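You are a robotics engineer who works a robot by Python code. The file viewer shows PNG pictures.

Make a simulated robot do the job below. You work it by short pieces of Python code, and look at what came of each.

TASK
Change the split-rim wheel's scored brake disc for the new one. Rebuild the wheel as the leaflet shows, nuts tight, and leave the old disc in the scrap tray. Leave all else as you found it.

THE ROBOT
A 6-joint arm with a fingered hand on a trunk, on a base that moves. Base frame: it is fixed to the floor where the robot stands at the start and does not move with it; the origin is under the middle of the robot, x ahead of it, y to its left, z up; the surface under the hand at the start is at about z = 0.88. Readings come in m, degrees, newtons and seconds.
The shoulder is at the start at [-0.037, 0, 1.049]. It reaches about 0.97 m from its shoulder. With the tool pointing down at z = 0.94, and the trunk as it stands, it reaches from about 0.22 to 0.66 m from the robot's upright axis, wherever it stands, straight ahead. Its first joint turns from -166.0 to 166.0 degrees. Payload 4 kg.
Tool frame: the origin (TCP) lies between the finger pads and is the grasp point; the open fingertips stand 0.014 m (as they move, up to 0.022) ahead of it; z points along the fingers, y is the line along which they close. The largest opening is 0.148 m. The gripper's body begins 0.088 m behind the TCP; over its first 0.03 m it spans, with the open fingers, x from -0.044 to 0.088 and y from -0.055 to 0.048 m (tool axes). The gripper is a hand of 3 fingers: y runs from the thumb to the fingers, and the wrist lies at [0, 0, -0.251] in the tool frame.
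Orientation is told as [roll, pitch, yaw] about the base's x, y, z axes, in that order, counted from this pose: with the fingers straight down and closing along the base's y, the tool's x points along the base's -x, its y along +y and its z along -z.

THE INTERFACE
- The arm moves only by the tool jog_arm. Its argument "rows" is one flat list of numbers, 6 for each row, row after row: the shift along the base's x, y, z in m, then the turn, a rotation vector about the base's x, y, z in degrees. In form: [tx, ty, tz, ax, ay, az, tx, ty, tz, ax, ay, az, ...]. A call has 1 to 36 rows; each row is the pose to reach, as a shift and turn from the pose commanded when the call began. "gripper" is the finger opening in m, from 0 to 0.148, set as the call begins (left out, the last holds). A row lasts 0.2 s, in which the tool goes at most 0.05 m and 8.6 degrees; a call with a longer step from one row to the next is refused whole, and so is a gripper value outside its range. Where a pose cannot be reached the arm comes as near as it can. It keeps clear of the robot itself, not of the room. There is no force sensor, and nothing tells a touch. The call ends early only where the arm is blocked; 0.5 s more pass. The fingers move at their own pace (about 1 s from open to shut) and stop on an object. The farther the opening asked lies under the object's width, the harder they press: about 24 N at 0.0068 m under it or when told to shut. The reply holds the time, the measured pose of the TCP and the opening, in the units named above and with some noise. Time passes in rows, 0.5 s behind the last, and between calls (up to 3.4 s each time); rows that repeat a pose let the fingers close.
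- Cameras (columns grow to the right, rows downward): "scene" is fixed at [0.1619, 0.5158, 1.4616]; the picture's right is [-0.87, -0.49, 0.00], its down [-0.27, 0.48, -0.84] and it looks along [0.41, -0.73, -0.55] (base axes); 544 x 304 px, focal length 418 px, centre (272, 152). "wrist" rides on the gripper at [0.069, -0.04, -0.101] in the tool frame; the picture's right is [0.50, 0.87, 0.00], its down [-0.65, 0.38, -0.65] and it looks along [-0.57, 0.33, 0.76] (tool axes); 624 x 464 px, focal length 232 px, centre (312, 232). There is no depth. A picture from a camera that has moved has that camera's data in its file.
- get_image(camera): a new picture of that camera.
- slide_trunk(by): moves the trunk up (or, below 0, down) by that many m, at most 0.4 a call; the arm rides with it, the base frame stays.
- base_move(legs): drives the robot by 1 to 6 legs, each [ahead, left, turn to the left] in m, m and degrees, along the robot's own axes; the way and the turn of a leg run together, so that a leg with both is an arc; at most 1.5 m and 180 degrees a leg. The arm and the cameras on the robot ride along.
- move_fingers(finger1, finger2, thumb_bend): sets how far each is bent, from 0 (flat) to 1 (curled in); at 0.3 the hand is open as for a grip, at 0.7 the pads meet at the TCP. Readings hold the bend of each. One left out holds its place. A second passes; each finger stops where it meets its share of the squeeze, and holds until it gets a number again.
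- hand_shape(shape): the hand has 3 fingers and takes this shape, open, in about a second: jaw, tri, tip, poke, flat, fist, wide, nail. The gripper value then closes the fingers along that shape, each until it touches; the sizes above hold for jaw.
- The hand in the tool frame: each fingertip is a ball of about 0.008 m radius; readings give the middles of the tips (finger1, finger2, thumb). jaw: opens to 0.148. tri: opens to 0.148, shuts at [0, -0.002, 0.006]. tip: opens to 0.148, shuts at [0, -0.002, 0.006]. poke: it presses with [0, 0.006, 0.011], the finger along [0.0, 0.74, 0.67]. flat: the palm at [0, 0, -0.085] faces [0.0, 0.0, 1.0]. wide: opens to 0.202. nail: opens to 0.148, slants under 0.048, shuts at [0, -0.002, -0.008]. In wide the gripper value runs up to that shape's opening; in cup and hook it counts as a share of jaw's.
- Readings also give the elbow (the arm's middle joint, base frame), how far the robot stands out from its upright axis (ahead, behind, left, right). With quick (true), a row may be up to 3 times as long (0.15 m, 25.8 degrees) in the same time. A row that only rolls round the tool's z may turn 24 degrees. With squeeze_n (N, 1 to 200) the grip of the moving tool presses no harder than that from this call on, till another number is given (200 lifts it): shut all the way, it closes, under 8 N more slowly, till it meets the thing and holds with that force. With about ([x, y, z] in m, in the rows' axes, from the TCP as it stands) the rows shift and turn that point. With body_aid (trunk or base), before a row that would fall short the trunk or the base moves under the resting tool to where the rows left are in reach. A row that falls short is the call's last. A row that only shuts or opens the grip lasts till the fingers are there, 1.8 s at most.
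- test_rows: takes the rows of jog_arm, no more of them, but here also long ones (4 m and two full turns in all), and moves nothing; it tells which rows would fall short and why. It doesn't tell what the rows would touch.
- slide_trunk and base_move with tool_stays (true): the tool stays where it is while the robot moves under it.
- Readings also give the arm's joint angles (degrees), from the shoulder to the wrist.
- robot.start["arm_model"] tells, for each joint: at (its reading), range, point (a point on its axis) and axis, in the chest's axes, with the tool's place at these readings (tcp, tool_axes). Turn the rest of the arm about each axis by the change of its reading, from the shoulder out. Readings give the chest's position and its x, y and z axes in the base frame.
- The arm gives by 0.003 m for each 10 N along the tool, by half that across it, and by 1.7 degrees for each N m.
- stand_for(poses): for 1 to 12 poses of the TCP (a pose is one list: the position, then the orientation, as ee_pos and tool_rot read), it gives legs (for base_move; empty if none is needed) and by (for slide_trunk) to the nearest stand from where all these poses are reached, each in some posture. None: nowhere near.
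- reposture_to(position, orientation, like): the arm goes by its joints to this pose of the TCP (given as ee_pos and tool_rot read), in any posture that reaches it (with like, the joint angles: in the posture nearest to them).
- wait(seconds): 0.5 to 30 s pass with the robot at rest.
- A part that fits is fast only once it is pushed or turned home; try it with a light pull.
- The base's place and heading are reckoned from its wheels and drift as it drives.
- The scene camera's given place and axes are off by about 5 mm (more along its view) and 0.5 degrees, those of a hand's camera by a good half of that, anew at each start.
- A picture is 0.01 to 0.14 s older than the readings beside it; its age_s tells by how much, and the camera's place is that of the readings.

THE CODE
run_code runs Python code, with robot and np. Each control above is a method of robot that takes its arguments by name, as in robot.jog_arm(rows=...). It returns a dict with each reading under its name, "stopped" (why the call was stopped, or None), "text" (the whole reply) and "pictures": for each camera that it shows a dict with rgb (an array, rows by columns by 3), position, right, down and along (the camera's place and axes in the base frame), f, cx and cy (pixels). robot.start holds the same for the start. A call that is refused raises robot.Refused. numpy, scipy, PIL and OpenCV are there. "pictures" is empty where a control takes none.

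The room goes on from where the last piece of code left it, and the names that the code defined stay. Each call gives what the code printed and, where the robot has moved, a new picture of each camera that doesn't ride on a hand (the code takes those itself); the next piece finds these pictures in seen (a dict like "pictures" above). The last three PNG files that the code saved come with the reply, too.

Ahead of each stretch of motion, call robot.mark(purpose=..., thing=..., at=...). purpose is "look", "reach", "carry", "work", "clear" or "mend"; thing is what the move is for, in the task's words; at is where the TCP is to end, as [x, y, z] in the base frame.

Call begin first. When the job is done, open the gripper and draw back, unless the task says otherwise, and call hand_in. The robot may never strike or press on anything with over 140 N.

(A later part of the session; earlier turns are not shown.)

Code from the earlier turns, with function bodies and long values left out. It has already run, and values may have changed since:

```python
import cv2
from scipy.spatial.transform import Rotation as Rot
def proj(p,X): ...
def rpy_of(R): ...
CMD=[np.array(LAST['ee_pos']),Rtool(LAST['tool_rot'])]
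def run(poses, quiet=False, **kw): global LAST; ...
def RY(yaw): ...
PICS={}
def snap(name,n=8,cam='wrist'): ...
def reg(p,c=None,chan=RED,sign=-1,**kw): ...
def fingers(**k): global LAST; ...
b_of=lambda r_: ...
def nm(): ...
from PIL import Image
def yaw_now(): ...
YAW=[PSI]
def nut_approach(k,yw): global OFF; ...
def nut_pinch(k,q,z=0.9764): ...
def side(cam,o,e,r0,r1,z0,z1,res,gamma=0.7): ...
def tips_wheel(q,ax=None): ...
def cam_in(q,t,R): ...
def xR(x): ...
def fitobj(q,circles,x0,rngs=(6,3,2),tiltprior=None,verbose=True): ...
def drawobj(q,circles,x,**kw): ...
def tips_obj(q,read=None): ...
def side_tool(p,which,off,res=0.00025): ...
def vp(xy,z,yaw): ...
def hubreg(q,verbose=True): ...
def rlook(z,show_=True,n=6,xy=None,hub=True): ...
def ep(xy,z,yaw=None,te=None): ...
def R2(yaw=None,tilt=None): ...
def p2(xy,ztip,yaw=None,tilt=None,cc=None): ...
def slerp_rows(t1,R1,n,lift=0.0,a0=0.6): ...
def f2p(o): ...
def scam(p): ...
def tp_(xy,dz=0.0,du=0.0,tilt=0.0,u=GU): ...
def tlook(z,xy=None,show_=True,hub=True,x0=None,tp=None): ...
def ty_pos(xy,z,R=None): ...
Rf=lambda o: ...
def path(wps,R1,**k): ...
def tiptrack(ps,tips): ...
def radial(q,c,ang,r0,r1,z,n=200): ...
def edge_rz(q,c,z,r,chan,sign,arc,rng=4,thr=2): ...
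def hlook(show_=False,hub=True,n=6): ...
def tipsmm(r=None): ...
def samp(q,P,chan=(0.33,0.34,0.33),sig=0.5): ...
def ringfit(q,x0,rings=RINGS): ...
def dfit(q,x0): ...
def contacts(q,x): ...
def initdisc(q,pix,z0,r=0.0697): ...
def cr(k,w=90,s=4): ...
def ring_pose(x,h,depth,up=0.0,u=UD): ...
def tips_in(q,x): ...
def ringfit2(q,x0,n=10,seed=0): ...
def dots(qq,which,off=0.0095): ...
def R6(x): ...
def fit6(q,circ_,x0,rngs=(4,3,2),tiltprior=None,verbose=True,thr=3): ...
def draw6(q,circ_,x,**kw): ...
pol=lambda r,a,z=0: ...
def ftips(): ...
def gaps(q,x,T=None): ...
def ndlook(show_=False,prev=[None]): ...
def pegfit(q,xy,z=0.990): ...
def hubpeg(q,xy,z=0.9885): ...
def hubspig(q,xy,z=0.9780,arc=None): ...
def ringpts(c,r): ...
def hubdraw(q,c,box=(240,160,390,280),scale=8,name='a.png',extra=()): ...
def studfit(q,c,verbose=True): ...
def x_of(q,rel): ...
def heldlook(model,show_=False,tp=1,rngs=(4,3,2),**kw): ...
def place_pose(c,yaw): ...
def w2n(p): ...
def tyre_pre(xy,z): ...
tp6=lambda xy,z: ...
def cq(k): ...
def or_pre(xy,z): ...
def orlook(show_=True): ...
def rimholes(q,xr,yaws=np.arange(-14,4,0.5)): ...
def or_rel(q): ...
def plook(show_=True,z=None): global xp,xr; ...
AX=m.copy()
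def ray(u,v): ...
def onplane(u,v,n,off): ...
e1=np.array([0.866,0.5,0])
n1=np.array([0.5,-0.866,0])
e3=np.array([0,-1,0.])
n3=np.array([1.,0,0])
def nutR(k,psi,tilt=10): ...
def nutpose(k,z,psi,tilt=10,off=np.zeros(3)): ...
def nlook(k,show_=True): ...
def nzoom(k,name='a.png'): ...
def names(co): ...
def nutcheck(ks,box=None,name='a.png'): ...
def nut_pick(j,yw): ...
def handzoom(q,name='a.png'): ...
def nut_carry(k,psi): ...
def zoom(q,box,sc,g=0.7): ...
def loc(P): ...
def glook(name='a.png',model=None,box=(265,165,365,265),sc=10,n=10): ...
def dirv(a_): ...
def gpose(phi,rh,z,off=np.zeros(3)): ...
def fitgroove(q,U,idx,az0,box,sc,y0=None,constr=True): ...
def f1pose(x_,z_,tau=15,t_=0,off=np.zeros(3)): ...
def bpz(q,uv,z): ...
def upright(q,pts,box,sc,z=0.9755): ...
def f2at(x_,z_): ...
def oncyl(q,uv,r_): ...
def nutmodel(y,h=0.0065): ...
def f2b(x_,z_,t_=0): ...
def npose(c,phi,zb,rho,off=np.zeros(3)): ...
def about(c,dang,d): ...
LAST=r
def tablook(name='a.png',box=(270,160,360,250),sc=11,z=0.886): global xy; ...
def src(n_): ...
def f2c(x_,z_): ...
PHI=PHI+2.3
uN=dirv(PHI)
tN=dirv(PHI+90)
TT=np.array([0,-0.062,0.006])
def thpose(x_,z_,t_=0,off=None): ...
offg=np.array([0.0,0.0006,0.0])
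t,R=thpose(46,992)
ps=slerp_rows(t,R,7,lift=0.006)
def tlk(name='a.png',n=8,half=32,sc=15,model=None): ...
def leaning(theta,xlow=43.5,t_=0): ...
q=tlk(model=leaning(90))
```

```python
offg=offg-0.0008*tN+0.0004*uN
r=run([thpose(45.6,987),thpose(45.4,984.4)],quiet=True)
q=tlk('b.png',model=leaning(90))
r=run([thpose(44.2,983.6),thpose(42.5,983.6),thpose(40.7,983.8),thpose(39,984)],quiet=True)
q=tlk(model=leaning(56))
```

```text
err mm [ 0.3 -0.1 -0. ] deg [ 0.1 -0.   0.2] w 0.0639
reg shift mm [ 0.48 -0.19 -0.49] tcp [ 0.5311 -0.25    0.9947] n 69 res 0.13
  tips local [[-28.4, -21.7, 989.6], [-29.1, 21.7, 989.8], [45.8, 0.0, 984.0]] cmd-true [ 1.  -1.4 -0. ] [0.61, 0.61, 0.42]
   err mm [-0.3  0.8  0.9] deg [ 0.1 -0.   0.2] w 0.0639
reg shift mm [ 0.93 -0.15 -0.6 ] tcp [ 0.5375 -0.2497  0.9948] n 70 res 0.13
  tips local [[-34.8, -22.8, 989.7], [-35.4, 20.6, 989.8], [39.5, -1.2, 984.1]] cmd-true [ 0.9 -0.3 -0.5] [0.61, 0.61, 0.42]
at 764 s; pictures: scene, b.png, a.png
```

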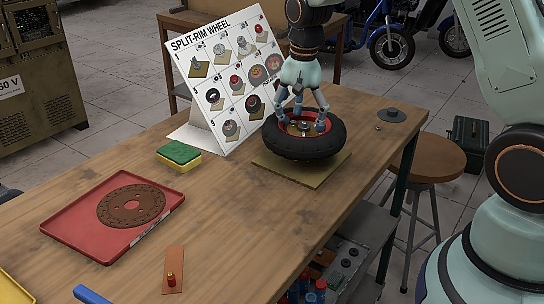

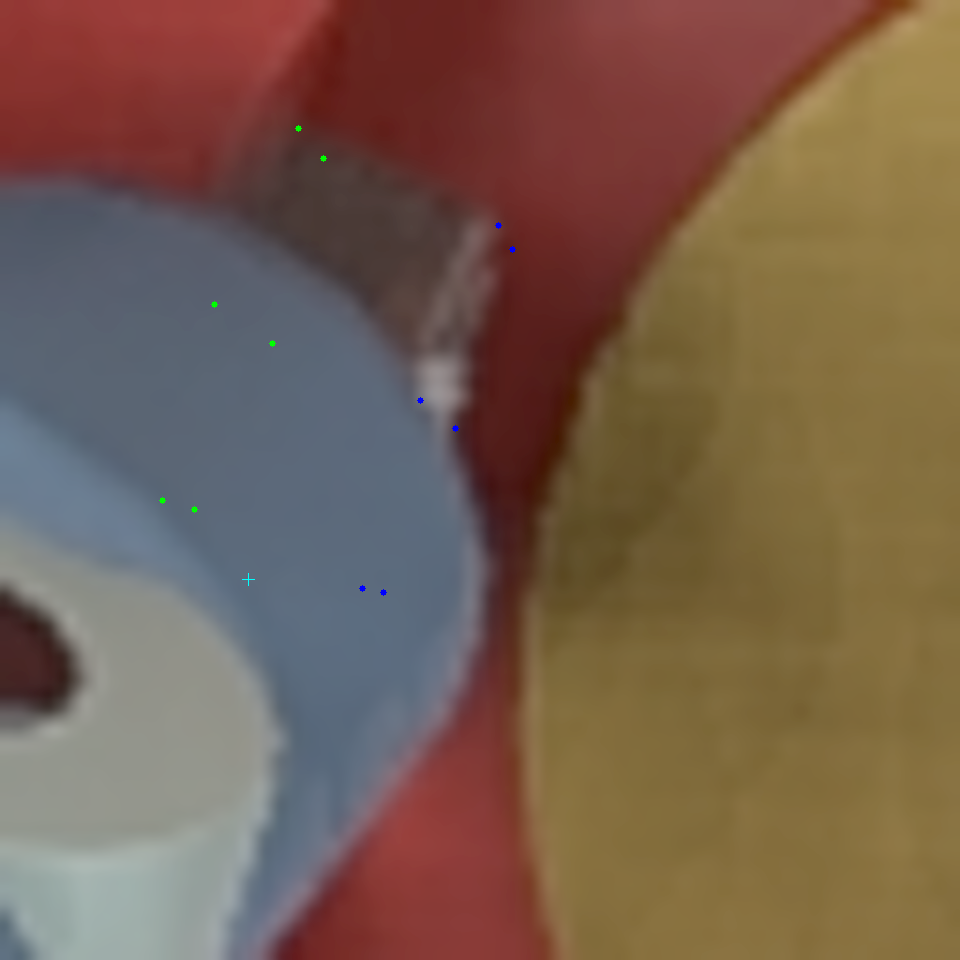

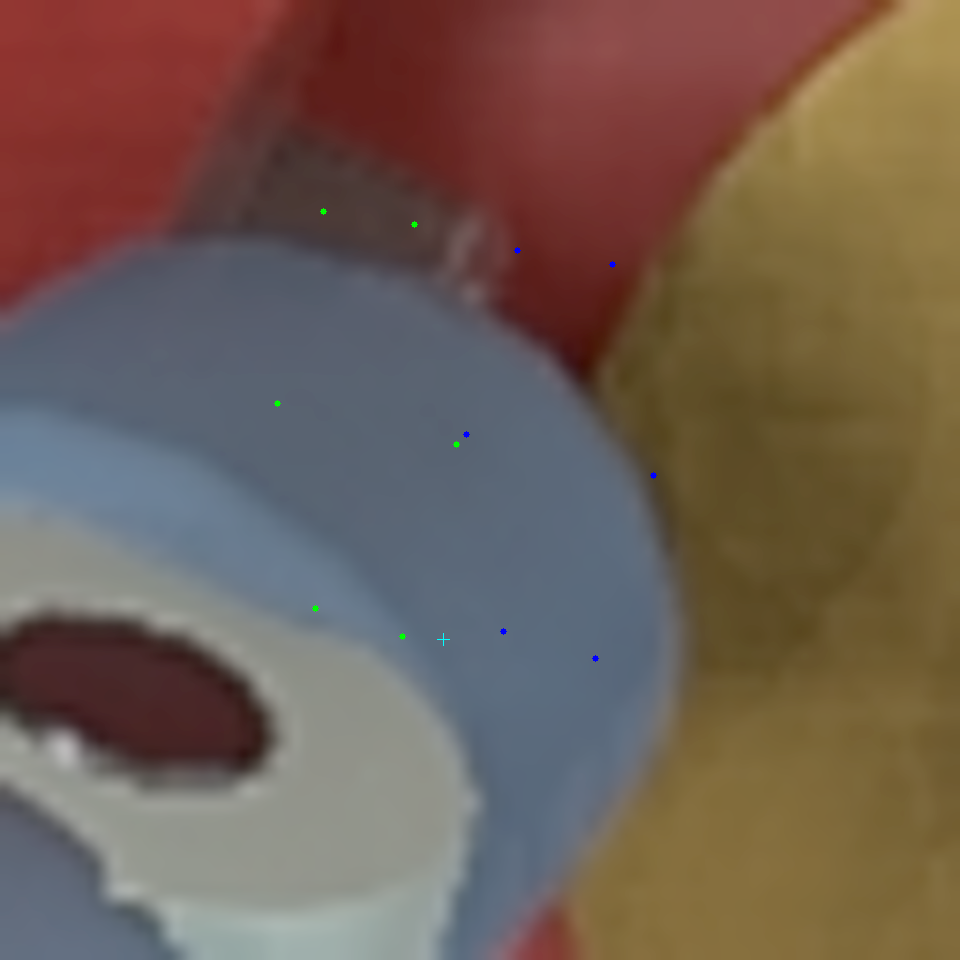

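```python
import inspect, linecache
print(TT, offg, PHI, uN, tN)
q=tlk('a.png',half=45,sc=10)
p=robot.get_image(camera='wrist')
rgb=p['pictures']['wrist']['rgb'] if 'pictures' in p else p['rgb']
Image.fromarray(rgb).resize((1248,928),Image.LANCZOS).save('b.png')
p=robot.get_image(camera='scene')
rgb=p['pictures']['scene']['rgb'] if 'pictures' in p else p['rgb']
Image.fromarray(rgb).resize((1088,608),Image.LANCZOS).save('c.png')
```

```text
[ 0.    -0.062  0.006] [-0.00029206  0.0014454   0.        ] -187.50633971062413 [-0.99143041  0.13063589  0.        ] [-0.13063589 -0.99143041  0.        ]
reg shift mm [ 0.93 -0.15 -0.61] tcp [ 0.5375 -0.2497  0.9948] n 70 res 0.15
  tips local [[-34.8, -22.8, 989.7], [-35.4, 20.6, 989.8], [39.5, -1.2, 984.1]] cmd-true [ 0.9 -0.3 -0.5] [0.61, 0.61, 0.42]
at 764 s; pictures: a.png, b.png, c.png
```

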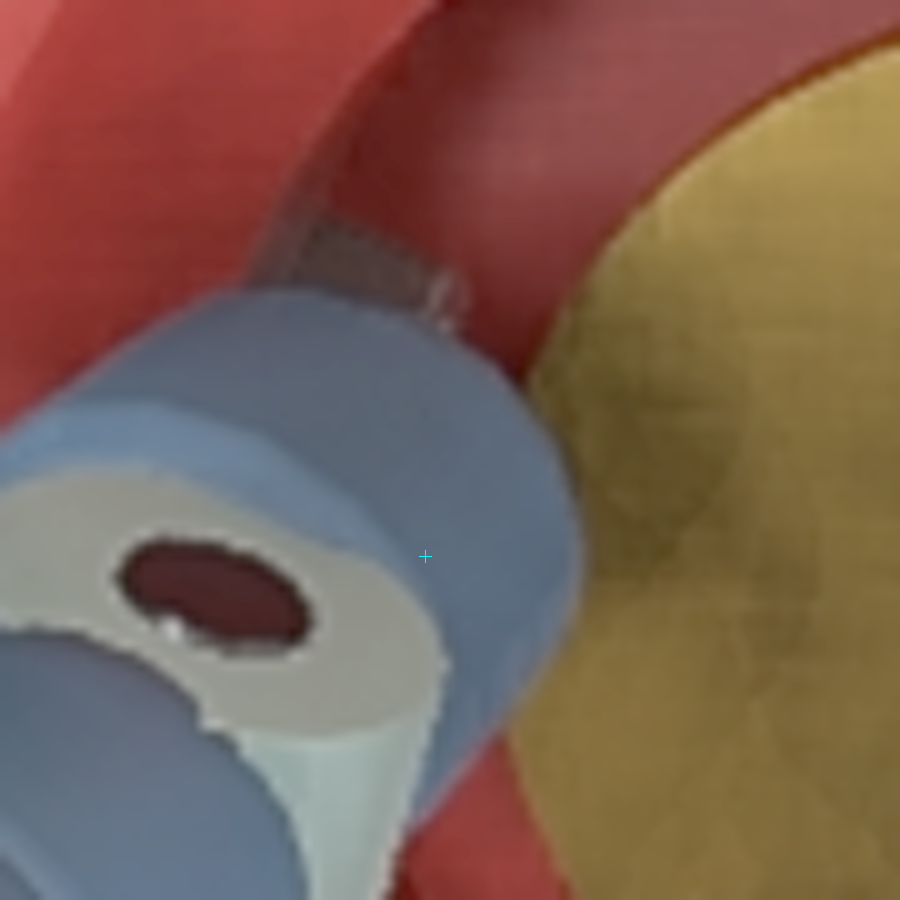

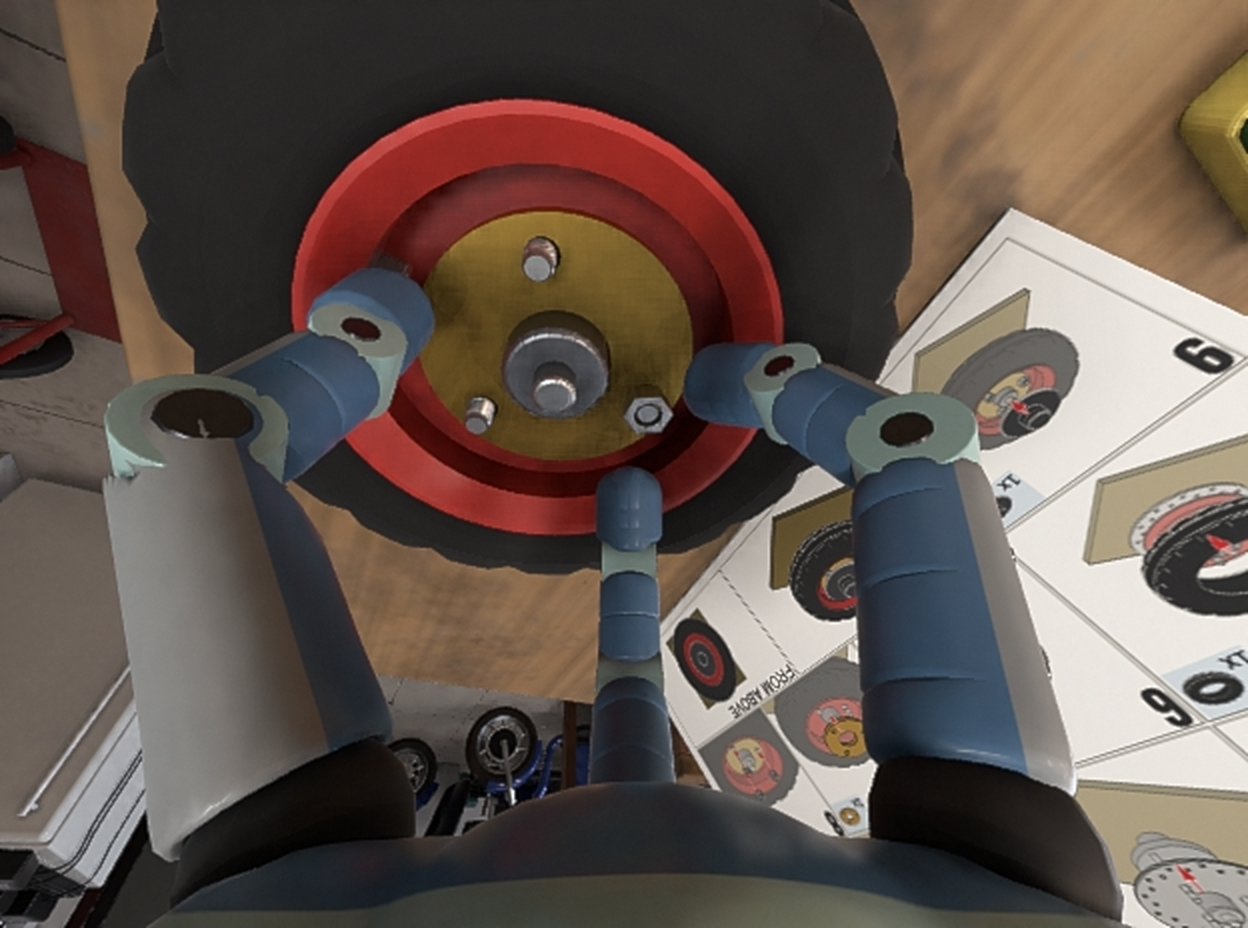

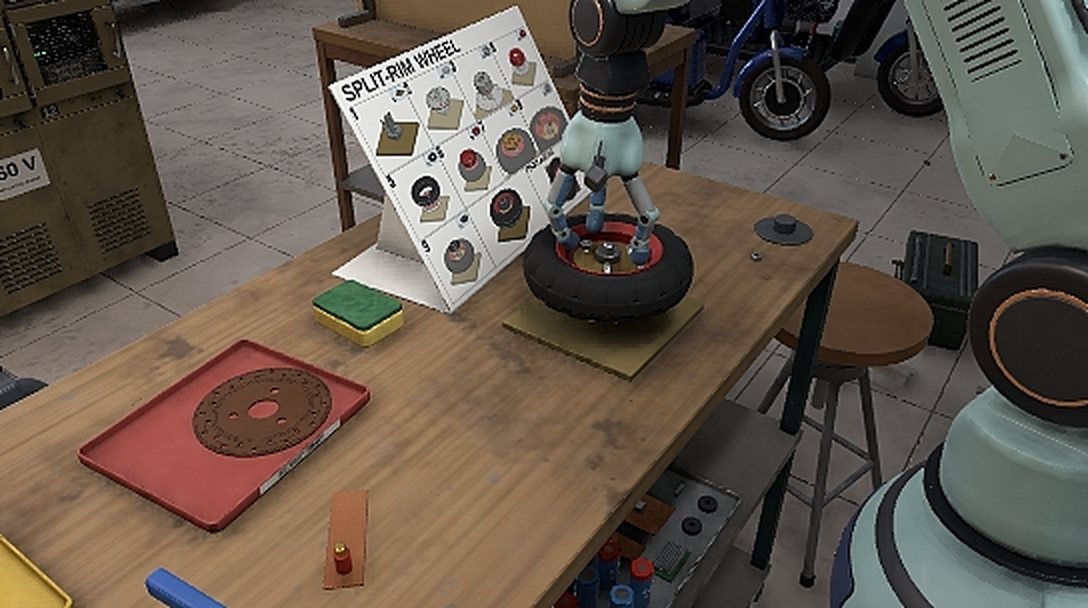

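```python
ks=sorted([k for k in linecache.cache if k.startswith('code') and k[4:].isdigit()],key=lambda s:int(s[4:]))
robot.mark(purpose='mend',thing='nut',at=[float(v) for v in thpose(38,982.6)[0]])
offg=offg+0.0003*uN
r=run([thpose(42.5,986),thpose(45.6,985.3),thpose(45.6,983.0),thpose(45.2,982.6)],quiet=True)
q=tlk('b.png',model=leaning(90))
r=run([thpose(43.8,982.4),thpose(42.2,982.4),thpose(40.5,982.5),thpose(38.8,982.7)],quiet=True)
q=tlk(model=leaning(56))
```

```text
err mm [0.2 0.6 3. ] deg [ 0.1 -0.   0.1] w 0.0646
reg shift mm [ 0.61 -1.07 -0.88] tcp [ 0.5313 -0.2497  0.9953] n 69 res 0.14
  tips local [[-28.7, -22.0, 990.2], [-29.3, 21.4, 990.4], [46.8, -0.4, 984.1]] cmd-true [ 1.3 -1.  -2.4] [0.61, 0.61, 0.42]
   err mm [-1.3 -0.1  1.4] deg [0.3 0.1 0.2] w 0.0659
reg shift mm [ 0.85 -0.28 -0.52] tcp [ 0.5367 -0.2508  0.9936] n 73 res 0.1
  tips local [[-34.1, -21.6, 988.5], [-34.7, 21.8, 988.5], [42.9, -0.1, 982.8]] cmd-true [ 0.3 -1.5 -0.6] [0.61, 0.61, 0.43]
at 767 s; pictures: scene, b.png, a.png
```

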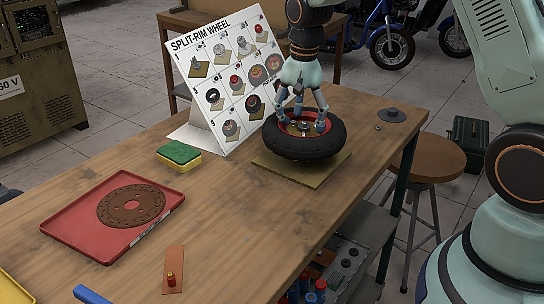

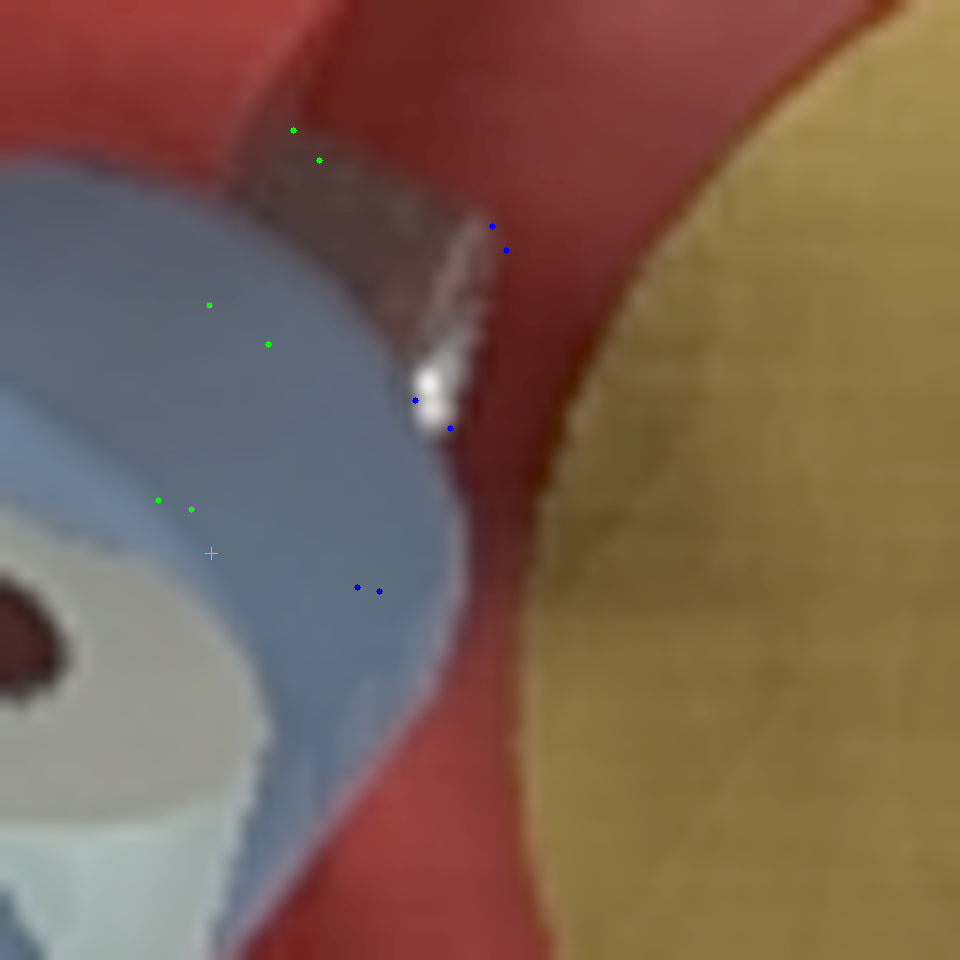

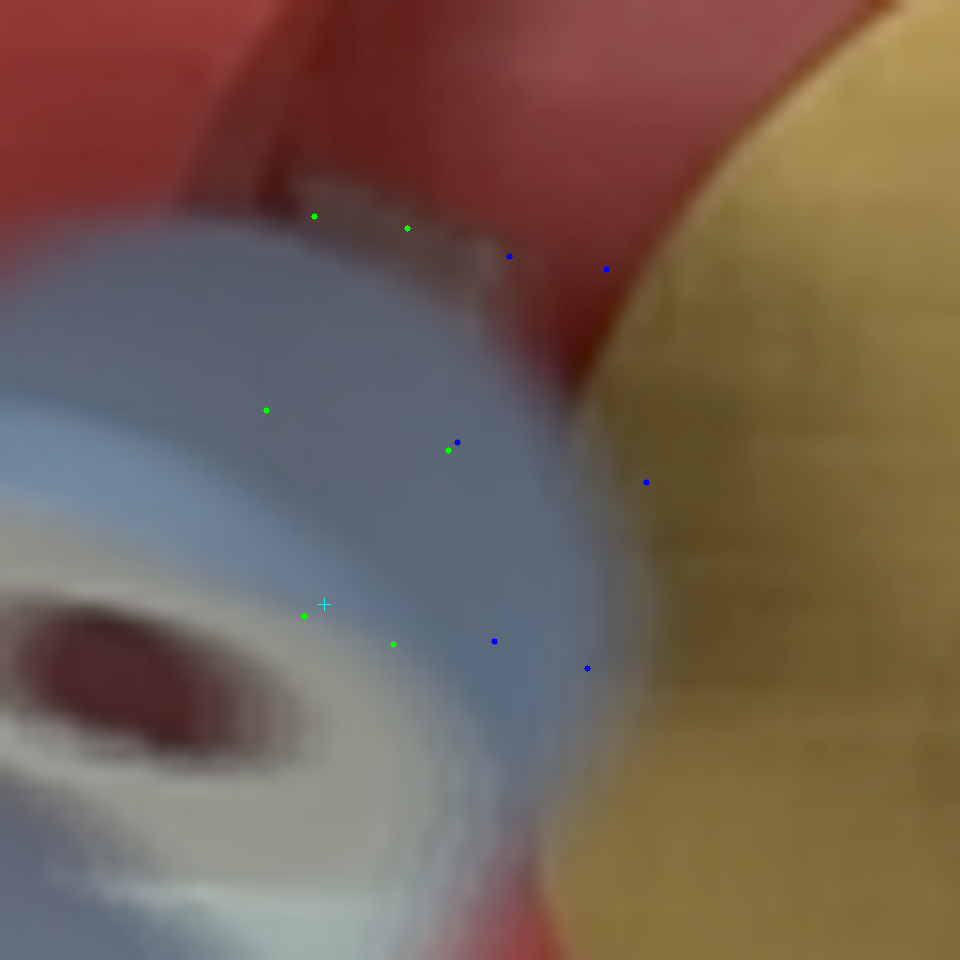

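```python
def rd():
    global LAST
    r=robot.get_image(camera='wrist'); print({k:r[k] for k in ('time_s','ee_pos','bend','fingertips') if k in r}); return r
r=rd()
q=tlk(model=leaning(40),half=40,sc=12)
print(PICS[list(PICS)[-1]].get('read',{}).get('fingertips'))
```

```text
{}
reg shift mm [ 0.69 -0.09  0.32] tcp [ 0.5365 -0.2507  0.9945] n 73 res 0.11
  tips local [[-33.9, -21.6, 989.4], [-34.5, 21.8, 989.4], [43.2, -0.2, 983.7]] cmd-true [ 0.1 -1.4 -1.5] [0.61, 0.61, 0.43]
[[0.0216, 0.0116, 0.006], [-0.0218, 0.0121, 0.0058], [0.0004, -0.0657, 0.0064]]
at 767 s; pictures: a.png
```

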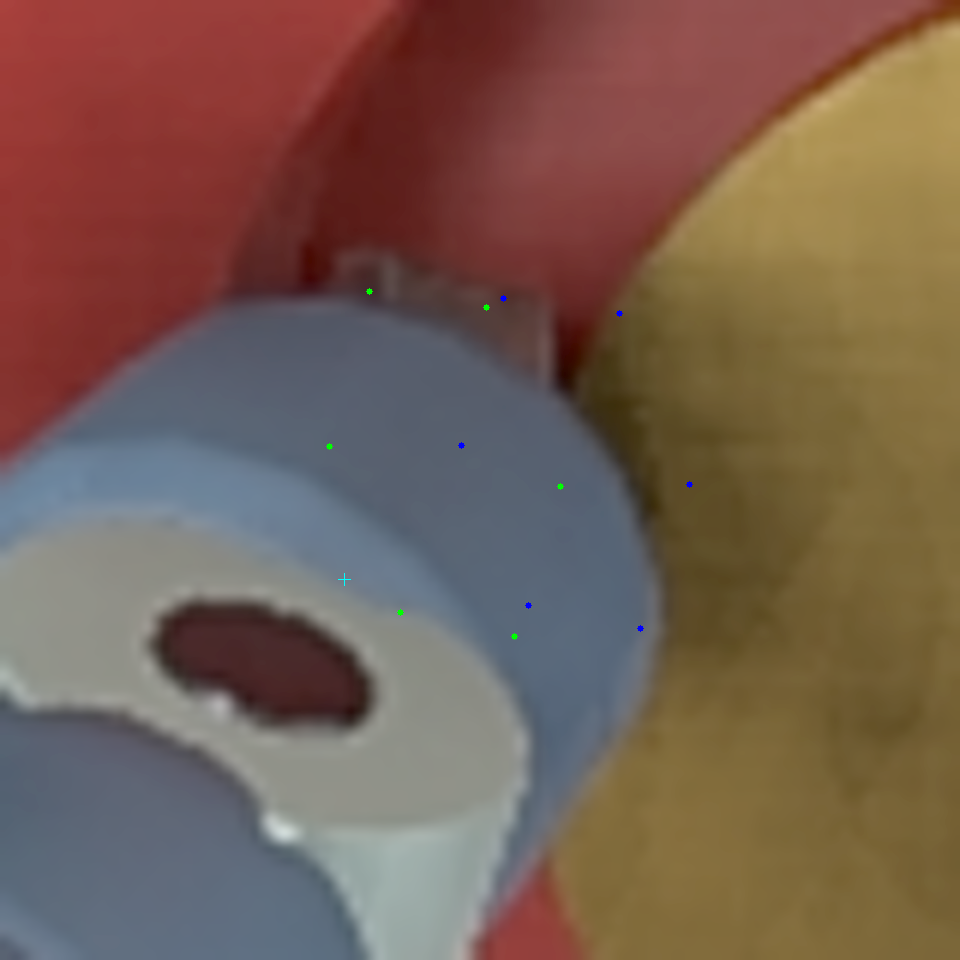

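```python
def wire(q,Pm,box,sc,im,col=(0,255,0)):
    U=(proj(q,Pm)-box[:2])*sc
    for i in range(6):
        for a,b in ((i,(i+1)%6),(6+i,6+(i+1)%6),(i,6+i)):
            cv2.line(im,tuple(np.round(U[a]).astype(int)),tuple(np.round(U[b]).astype(int)),col,1,cv2.LINE_AA)
    return im
box=(q['box'][0]+15,q['box'][1]+10,q['box'][0]+65,q['box'][1]+60); ims=[]
for th_,xl in ((90,43.5),(70,43.5),(55,43.5),(42,45.3)):
    im=zoom(q,box,10,g=0.6).copy(); ims.append(wire(q,leaning(th_,xl),np.array(box),10,im))
Image.fromarray(np.vstack([np.hstack(ims[:2]),np.hstack(ims[2:])])).save('a.png')
Image.fromarray(zoom(q,box,20,g=0.6)).save('b.png')
```

```text
at 767 s; pictures: a.png, b.png
```

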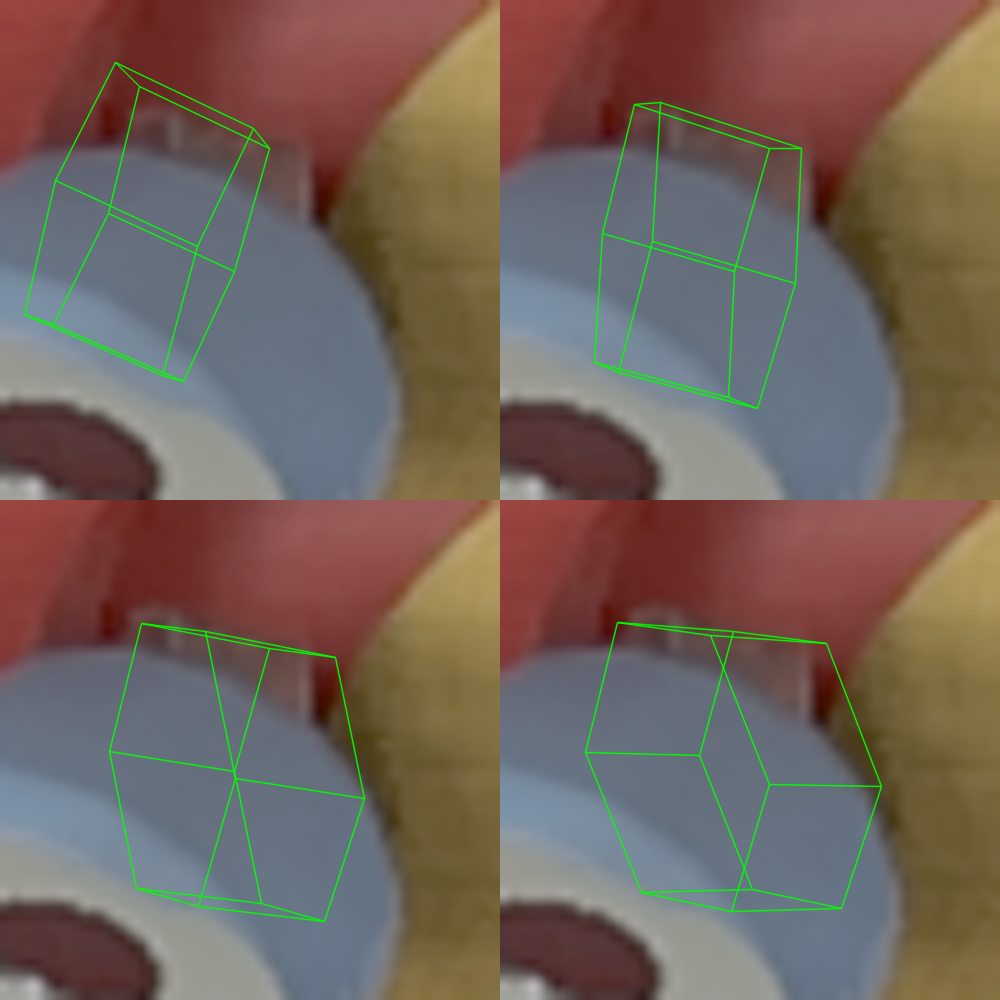

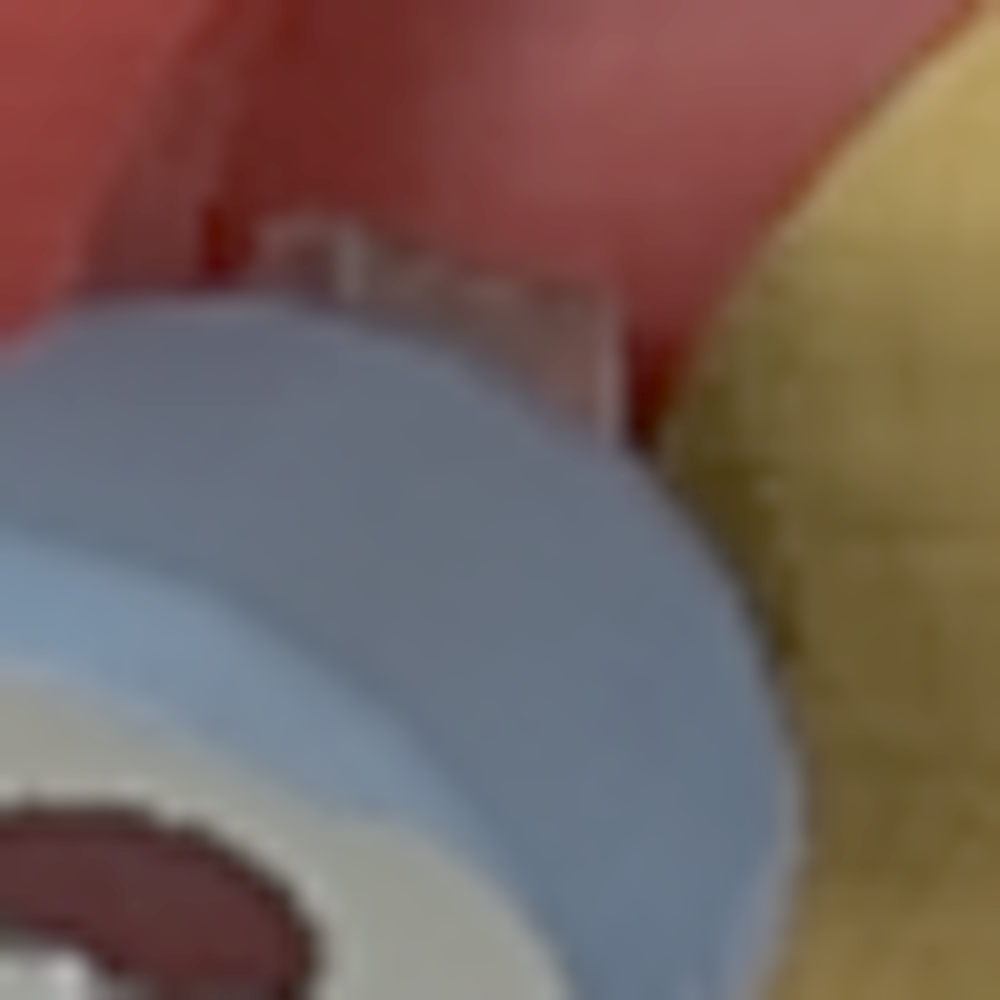

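```python
robot.mark(purpose='mend',thing='nut',at=[float(v) for v in thpose(30,981.5)[0]])
r=run([thpose(37.5,982.8),thpose(36.2,982.7),thpose(35,982.5),thpose(35,982.5)],quiet=True); print(tipsmm())
q=tlk(half=40,sc=12,n=4)
def wires(q,cases,name='b.png'):
    box=(q['box'][0]+15,q['box'][1]+10,q['box'][0]+75,q['box'][1]+70); ims=[]
    for Pm_ in cases:
        im=zoom(q,box,8,g=0.6).copy(); ims.append(wire(q,Pm_,np.array(box),8,im) if Pm_ is not None else im)
    Image.fromarray(np.vstack([np.hstack(ims[:2]),np.hstack(ims[2:])])).save(name)
def onedge(theta,s=5.9,t_=0):
    """nut resting on the plate's edge, s mm from its lower end"""
    th_=np.radians(theta); Pm_=leaning(theta,40+s*np.cos(th_),t_); Pm_[:,2]+=(967.4-s*np.sin(th_)-962.6)*1e-3; return Pm_
wires(q,[None,onedge(54),onedge(35),onedge(15)])
```

```text
err mm [-1.6 -0.1  1. ] deg [ 0.1 -0.   0.2] w 0.0641
[[21.6, 11.6, 6.0], [-21.8, 12.1, 5.8], [-0.5, -63.7, 4.3]]
reg shift mm [ 1.71  0.27 -0.27] tcp [ 0.5411 -0.2503  0.9933] n 71 res 0.14
  tips local [[-38.4, -22.7, 988.1], [-39.1, 20.7, 988.3], [36.7, -0.3, 984.5]] cmd-true [ 0.8 -0.4 -0.5] [0.61, 0.61, 0.43]
at 768 s; pictures: scene, a.png, b.png
```

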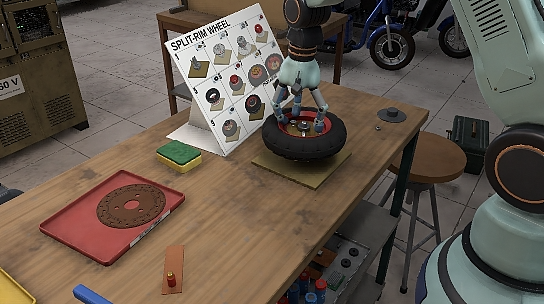

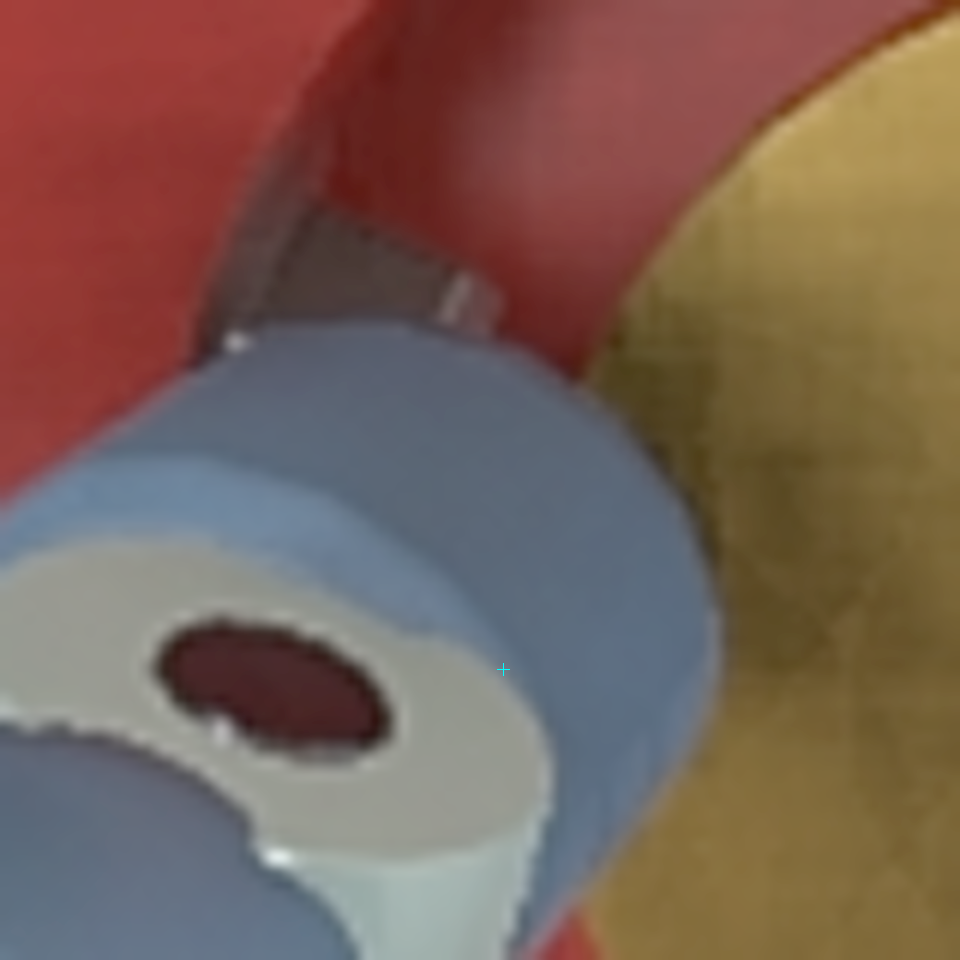

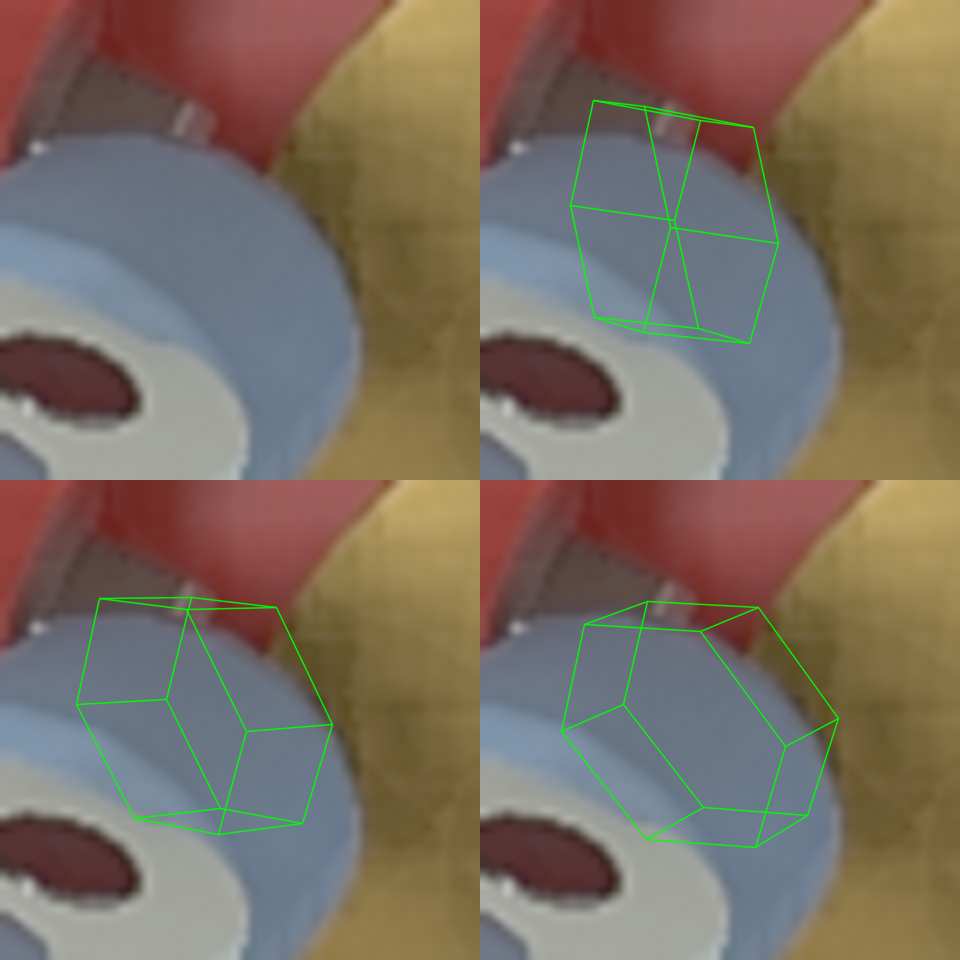

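```python
exec(src(364).rsplit('upright',1)[0])
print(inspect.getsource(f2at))
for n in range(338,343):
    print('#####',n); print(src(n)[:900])
# all distinct finger readings seen so far, by bend
rowsb={}
for k_,p_ in PICS.items():
    r_0=p_.get('read') or {}
    if r_0.get('bend') and r_0.get('fingertips'):
        for i in range(3):
            t_=np.array(r_0['fingertips'][i])*1000
            rowsb.setdefault(round(r_0['bend'][i],2),[]).append((np.hypot(*t_[:2]),t_[2]))
for b in sorted(rowsb): print(b,np.round(np.median(rowsb[b],0),1),len(rowsb[b]),end=' | ')
```

```text
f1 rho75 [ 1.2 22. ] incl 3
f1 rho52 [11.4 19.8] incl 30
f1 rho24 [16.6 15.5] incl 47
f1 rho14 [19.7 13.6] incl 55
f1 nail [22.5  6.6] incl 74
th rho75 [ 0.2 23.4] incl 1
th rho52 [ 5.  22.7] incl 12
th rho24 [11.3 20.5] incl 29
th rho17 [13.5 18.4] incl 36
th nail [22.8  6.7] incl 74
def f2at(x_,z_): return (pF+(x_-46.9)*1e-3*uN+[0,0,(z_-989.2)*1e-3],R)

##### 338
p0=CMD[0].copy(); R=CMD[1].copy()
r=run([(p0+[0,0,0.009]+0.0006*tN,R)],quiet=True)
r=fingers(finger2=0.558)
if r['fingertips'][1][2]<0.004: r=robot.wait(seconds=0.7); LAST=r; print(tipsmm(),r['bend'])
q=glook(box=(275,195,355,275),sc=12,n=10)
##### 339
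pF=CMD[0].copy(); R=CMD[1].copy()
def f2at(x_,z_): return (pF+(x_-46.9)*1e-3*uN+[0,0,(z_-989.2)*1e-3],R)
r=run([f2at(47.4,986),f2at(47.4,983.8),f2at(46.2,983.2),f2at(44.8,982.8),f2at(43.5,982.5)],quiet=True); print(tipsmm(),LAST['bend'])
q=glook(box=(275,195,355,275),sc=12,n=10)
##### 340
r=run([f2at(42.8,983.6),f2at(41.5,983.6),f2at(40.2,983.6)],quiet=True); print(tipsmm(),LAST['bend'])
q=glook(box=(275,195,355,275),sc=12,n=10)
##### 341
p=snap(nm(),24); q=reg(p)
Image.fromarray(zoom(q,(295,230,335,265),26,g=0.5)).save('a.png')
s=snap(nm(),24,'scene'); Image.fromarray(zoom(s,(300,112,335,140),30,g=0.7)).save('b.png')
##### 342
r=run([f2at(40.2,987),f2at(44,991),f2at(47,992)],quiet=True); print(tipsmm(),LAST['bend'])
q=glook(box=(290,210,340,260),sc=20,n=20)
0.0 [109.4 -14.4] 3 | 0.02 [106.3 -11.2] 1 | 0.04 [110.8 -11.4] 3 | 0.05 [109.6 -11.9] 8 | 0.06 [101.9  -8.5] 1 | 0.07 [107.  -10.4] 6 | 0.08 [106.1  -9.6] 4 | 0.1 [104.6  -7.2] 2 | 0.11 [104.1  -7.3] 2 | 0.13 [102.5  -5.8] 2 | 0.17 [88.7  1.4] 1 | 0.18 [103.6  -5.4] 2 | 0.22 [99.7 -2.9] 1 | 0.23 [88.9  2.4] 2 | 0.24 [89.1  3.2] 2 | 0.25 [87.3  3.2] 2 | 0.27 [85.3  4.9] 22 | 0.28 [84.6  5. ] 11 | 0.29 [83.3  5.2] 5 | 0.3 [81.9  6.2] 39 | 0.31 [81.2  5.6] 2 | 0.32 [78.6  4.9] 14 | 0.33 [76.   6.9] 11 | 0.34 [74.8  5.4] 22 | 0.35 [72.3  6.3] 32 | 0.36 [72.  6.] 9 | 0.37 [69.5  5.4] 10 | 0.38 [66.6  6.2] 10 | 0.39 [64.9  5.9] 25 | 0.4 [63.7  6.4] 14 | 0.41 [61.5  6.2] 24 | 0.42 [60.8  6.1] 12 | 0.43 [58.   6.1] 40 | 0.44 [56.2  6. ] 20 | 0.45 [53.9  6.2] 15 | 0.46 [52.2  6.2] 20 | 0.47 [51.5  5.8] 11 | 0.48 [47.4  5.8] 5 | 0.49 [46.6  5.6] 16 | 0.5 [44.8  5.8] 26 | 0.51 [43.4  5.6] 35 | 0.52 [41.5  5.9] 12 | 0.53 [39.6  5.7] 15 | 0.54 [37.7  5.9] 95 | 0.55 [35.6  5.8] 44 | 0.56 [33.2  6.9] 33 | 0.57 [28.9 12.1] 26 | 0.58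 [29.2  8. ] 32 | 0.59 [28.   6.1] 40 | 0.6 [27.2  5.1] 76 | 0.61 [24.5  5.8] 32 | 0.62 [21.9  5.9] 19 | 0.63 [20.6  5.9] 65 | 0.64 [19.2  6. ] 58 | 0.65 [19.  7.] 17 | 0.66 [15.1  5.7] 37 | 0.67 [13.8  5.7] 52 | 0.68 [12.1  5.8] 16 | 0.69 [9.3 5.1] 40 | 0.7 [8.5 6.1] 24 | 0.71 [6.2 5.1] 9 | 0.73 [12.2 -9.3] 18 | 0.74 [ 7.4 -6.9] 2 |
at 768 s; pictures: none, as the robot has not moved
```

```python
robot.mark(purpose='mend',thing='nut',at=[float(v) for v in thpose(44.3,985.5)[0]])
offg=offg-0.0003*uN
r=run([thpose(36,986),thpose(41,987.3),thpose(44.0,986.5)],quiet=True); print(tipsmm(),LAST['bend'])
if abs(LAST['fingertips'][2][2]-0.006)>0.001 or abs(LAST['fingertips'][2][1]+0.062)>0.002: r=fingers(thumb_bend=b_of(0.062))
q=tlk(half=40,sc=12,n=8)
wires(q,[None,leaning(90),leaning(90,43.5,-1),leaning(90,44,0)])
```

```text
err mm [-1.1 -0.3 -0. ] deg [ 0.1 -0.1  0.2] w 0.0638
[[21.6, 11.6, 6.0], [-21.8, 12.1, 5.8], [-0.5, -63.7, 4.3]] [0.61, 0.61, 0.43]
  fingers None [0.61, 0.61, 0.43] [[21.6, 11.6, 6.0], [-21.8, 12.1, 5.8], [-0.5, -63.7, 4.3]] [0.5304, -0.2489, 0.9968]
reg shift mm [ 0.78 -0.89  0.04] tcp [ 0.5317 -0.2501  0.9969] n 69 res 0.13
  tips local [[-29.0, -21.6, 991.8], [-29.7, 21.8, 991.9], [46.1, 0.7, 988.1]] cmd-true [ 0.2 -1.4 -0.1] [0.61, 0.61, 0.43]
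at 770 s; pictures: scene, a.png, b.png
```

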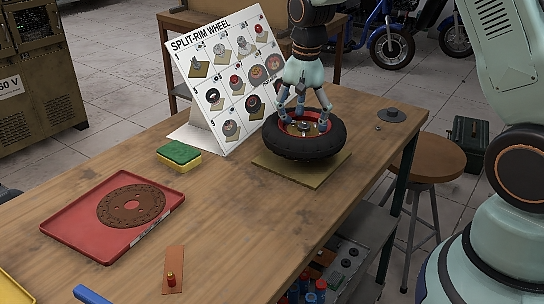

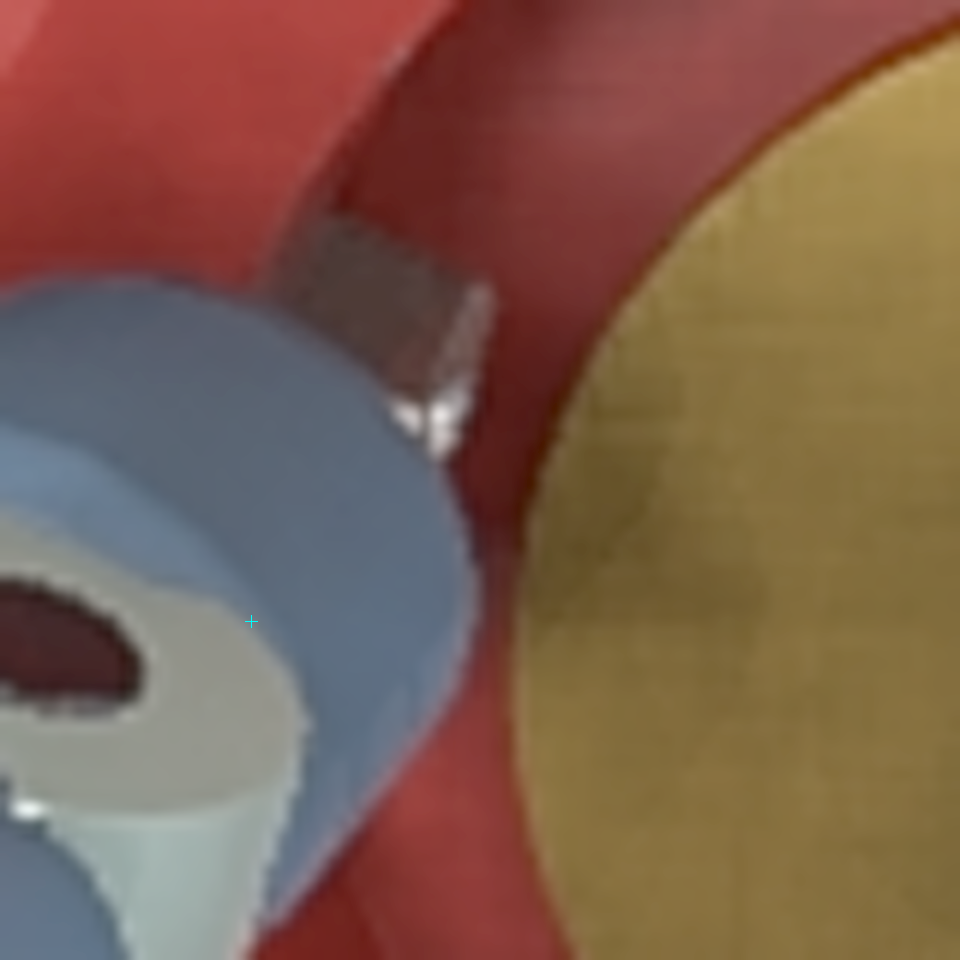

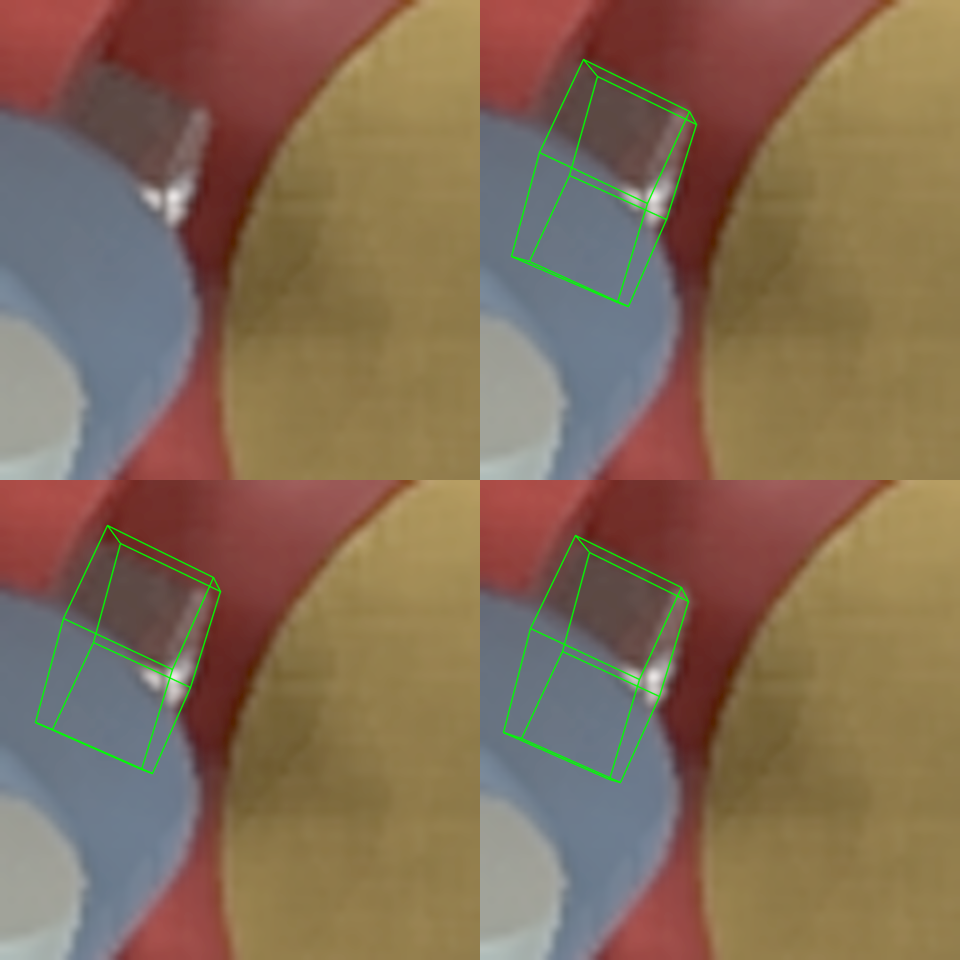

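```python
pT=CMD[0].copy(); RT=CMD[1].copy(); b0=np.array([46.1,0.7,988.1])
def th2(x_,z_,t_=0.3): return (pT+(x_-b0[0])*1e-3*uN+(t_-b0[1])*1e-3*tN+[0,0,(z_-b0[2])*1e-3],RT)
robot.mark(purpose='mend',thing='nut',at=[float(v) for v in th2(35,982.7)[0]])
r=run([th2(44.8,985.5),th2(44.4,983.2),th2(44.2,982.8),th2(42.2,982.8),th2(40,982.8),th2(37.5,982.7),th2(35.0,982.5)],quiet=True); print(tipsmm(),LAST['bend'])
q=tlk(half=40,sc=12,n=4)
wires(q,[None,onedge(54),leaning(42,45.3),onedge(15)])
```

```text
err mm [-0.3  0.5 -0.6] deg [0.  0.2 0.2] w 0.0624
[[21.6, 11.6, 6.0], [-21.8, 12.1, 5.8], [0.1, -61.5, 4.3]] [0.61, 0.61, 0.45]
reg shift mm [ 0.65 -0.65 -0.32] tcp [ 0.5436 -0.2508  0.9907] n 71 res 0.15
  tips local [[-41.0, -22.4, 985.5], [-41.6, 21.0, 985.7], [32.0, -0.7, 982.2]] cmd-true [ 1.  -1.   0.5] [0.61, 0.61, 0.45]
at 772 s; pictures: scene, a.png, b.png
```

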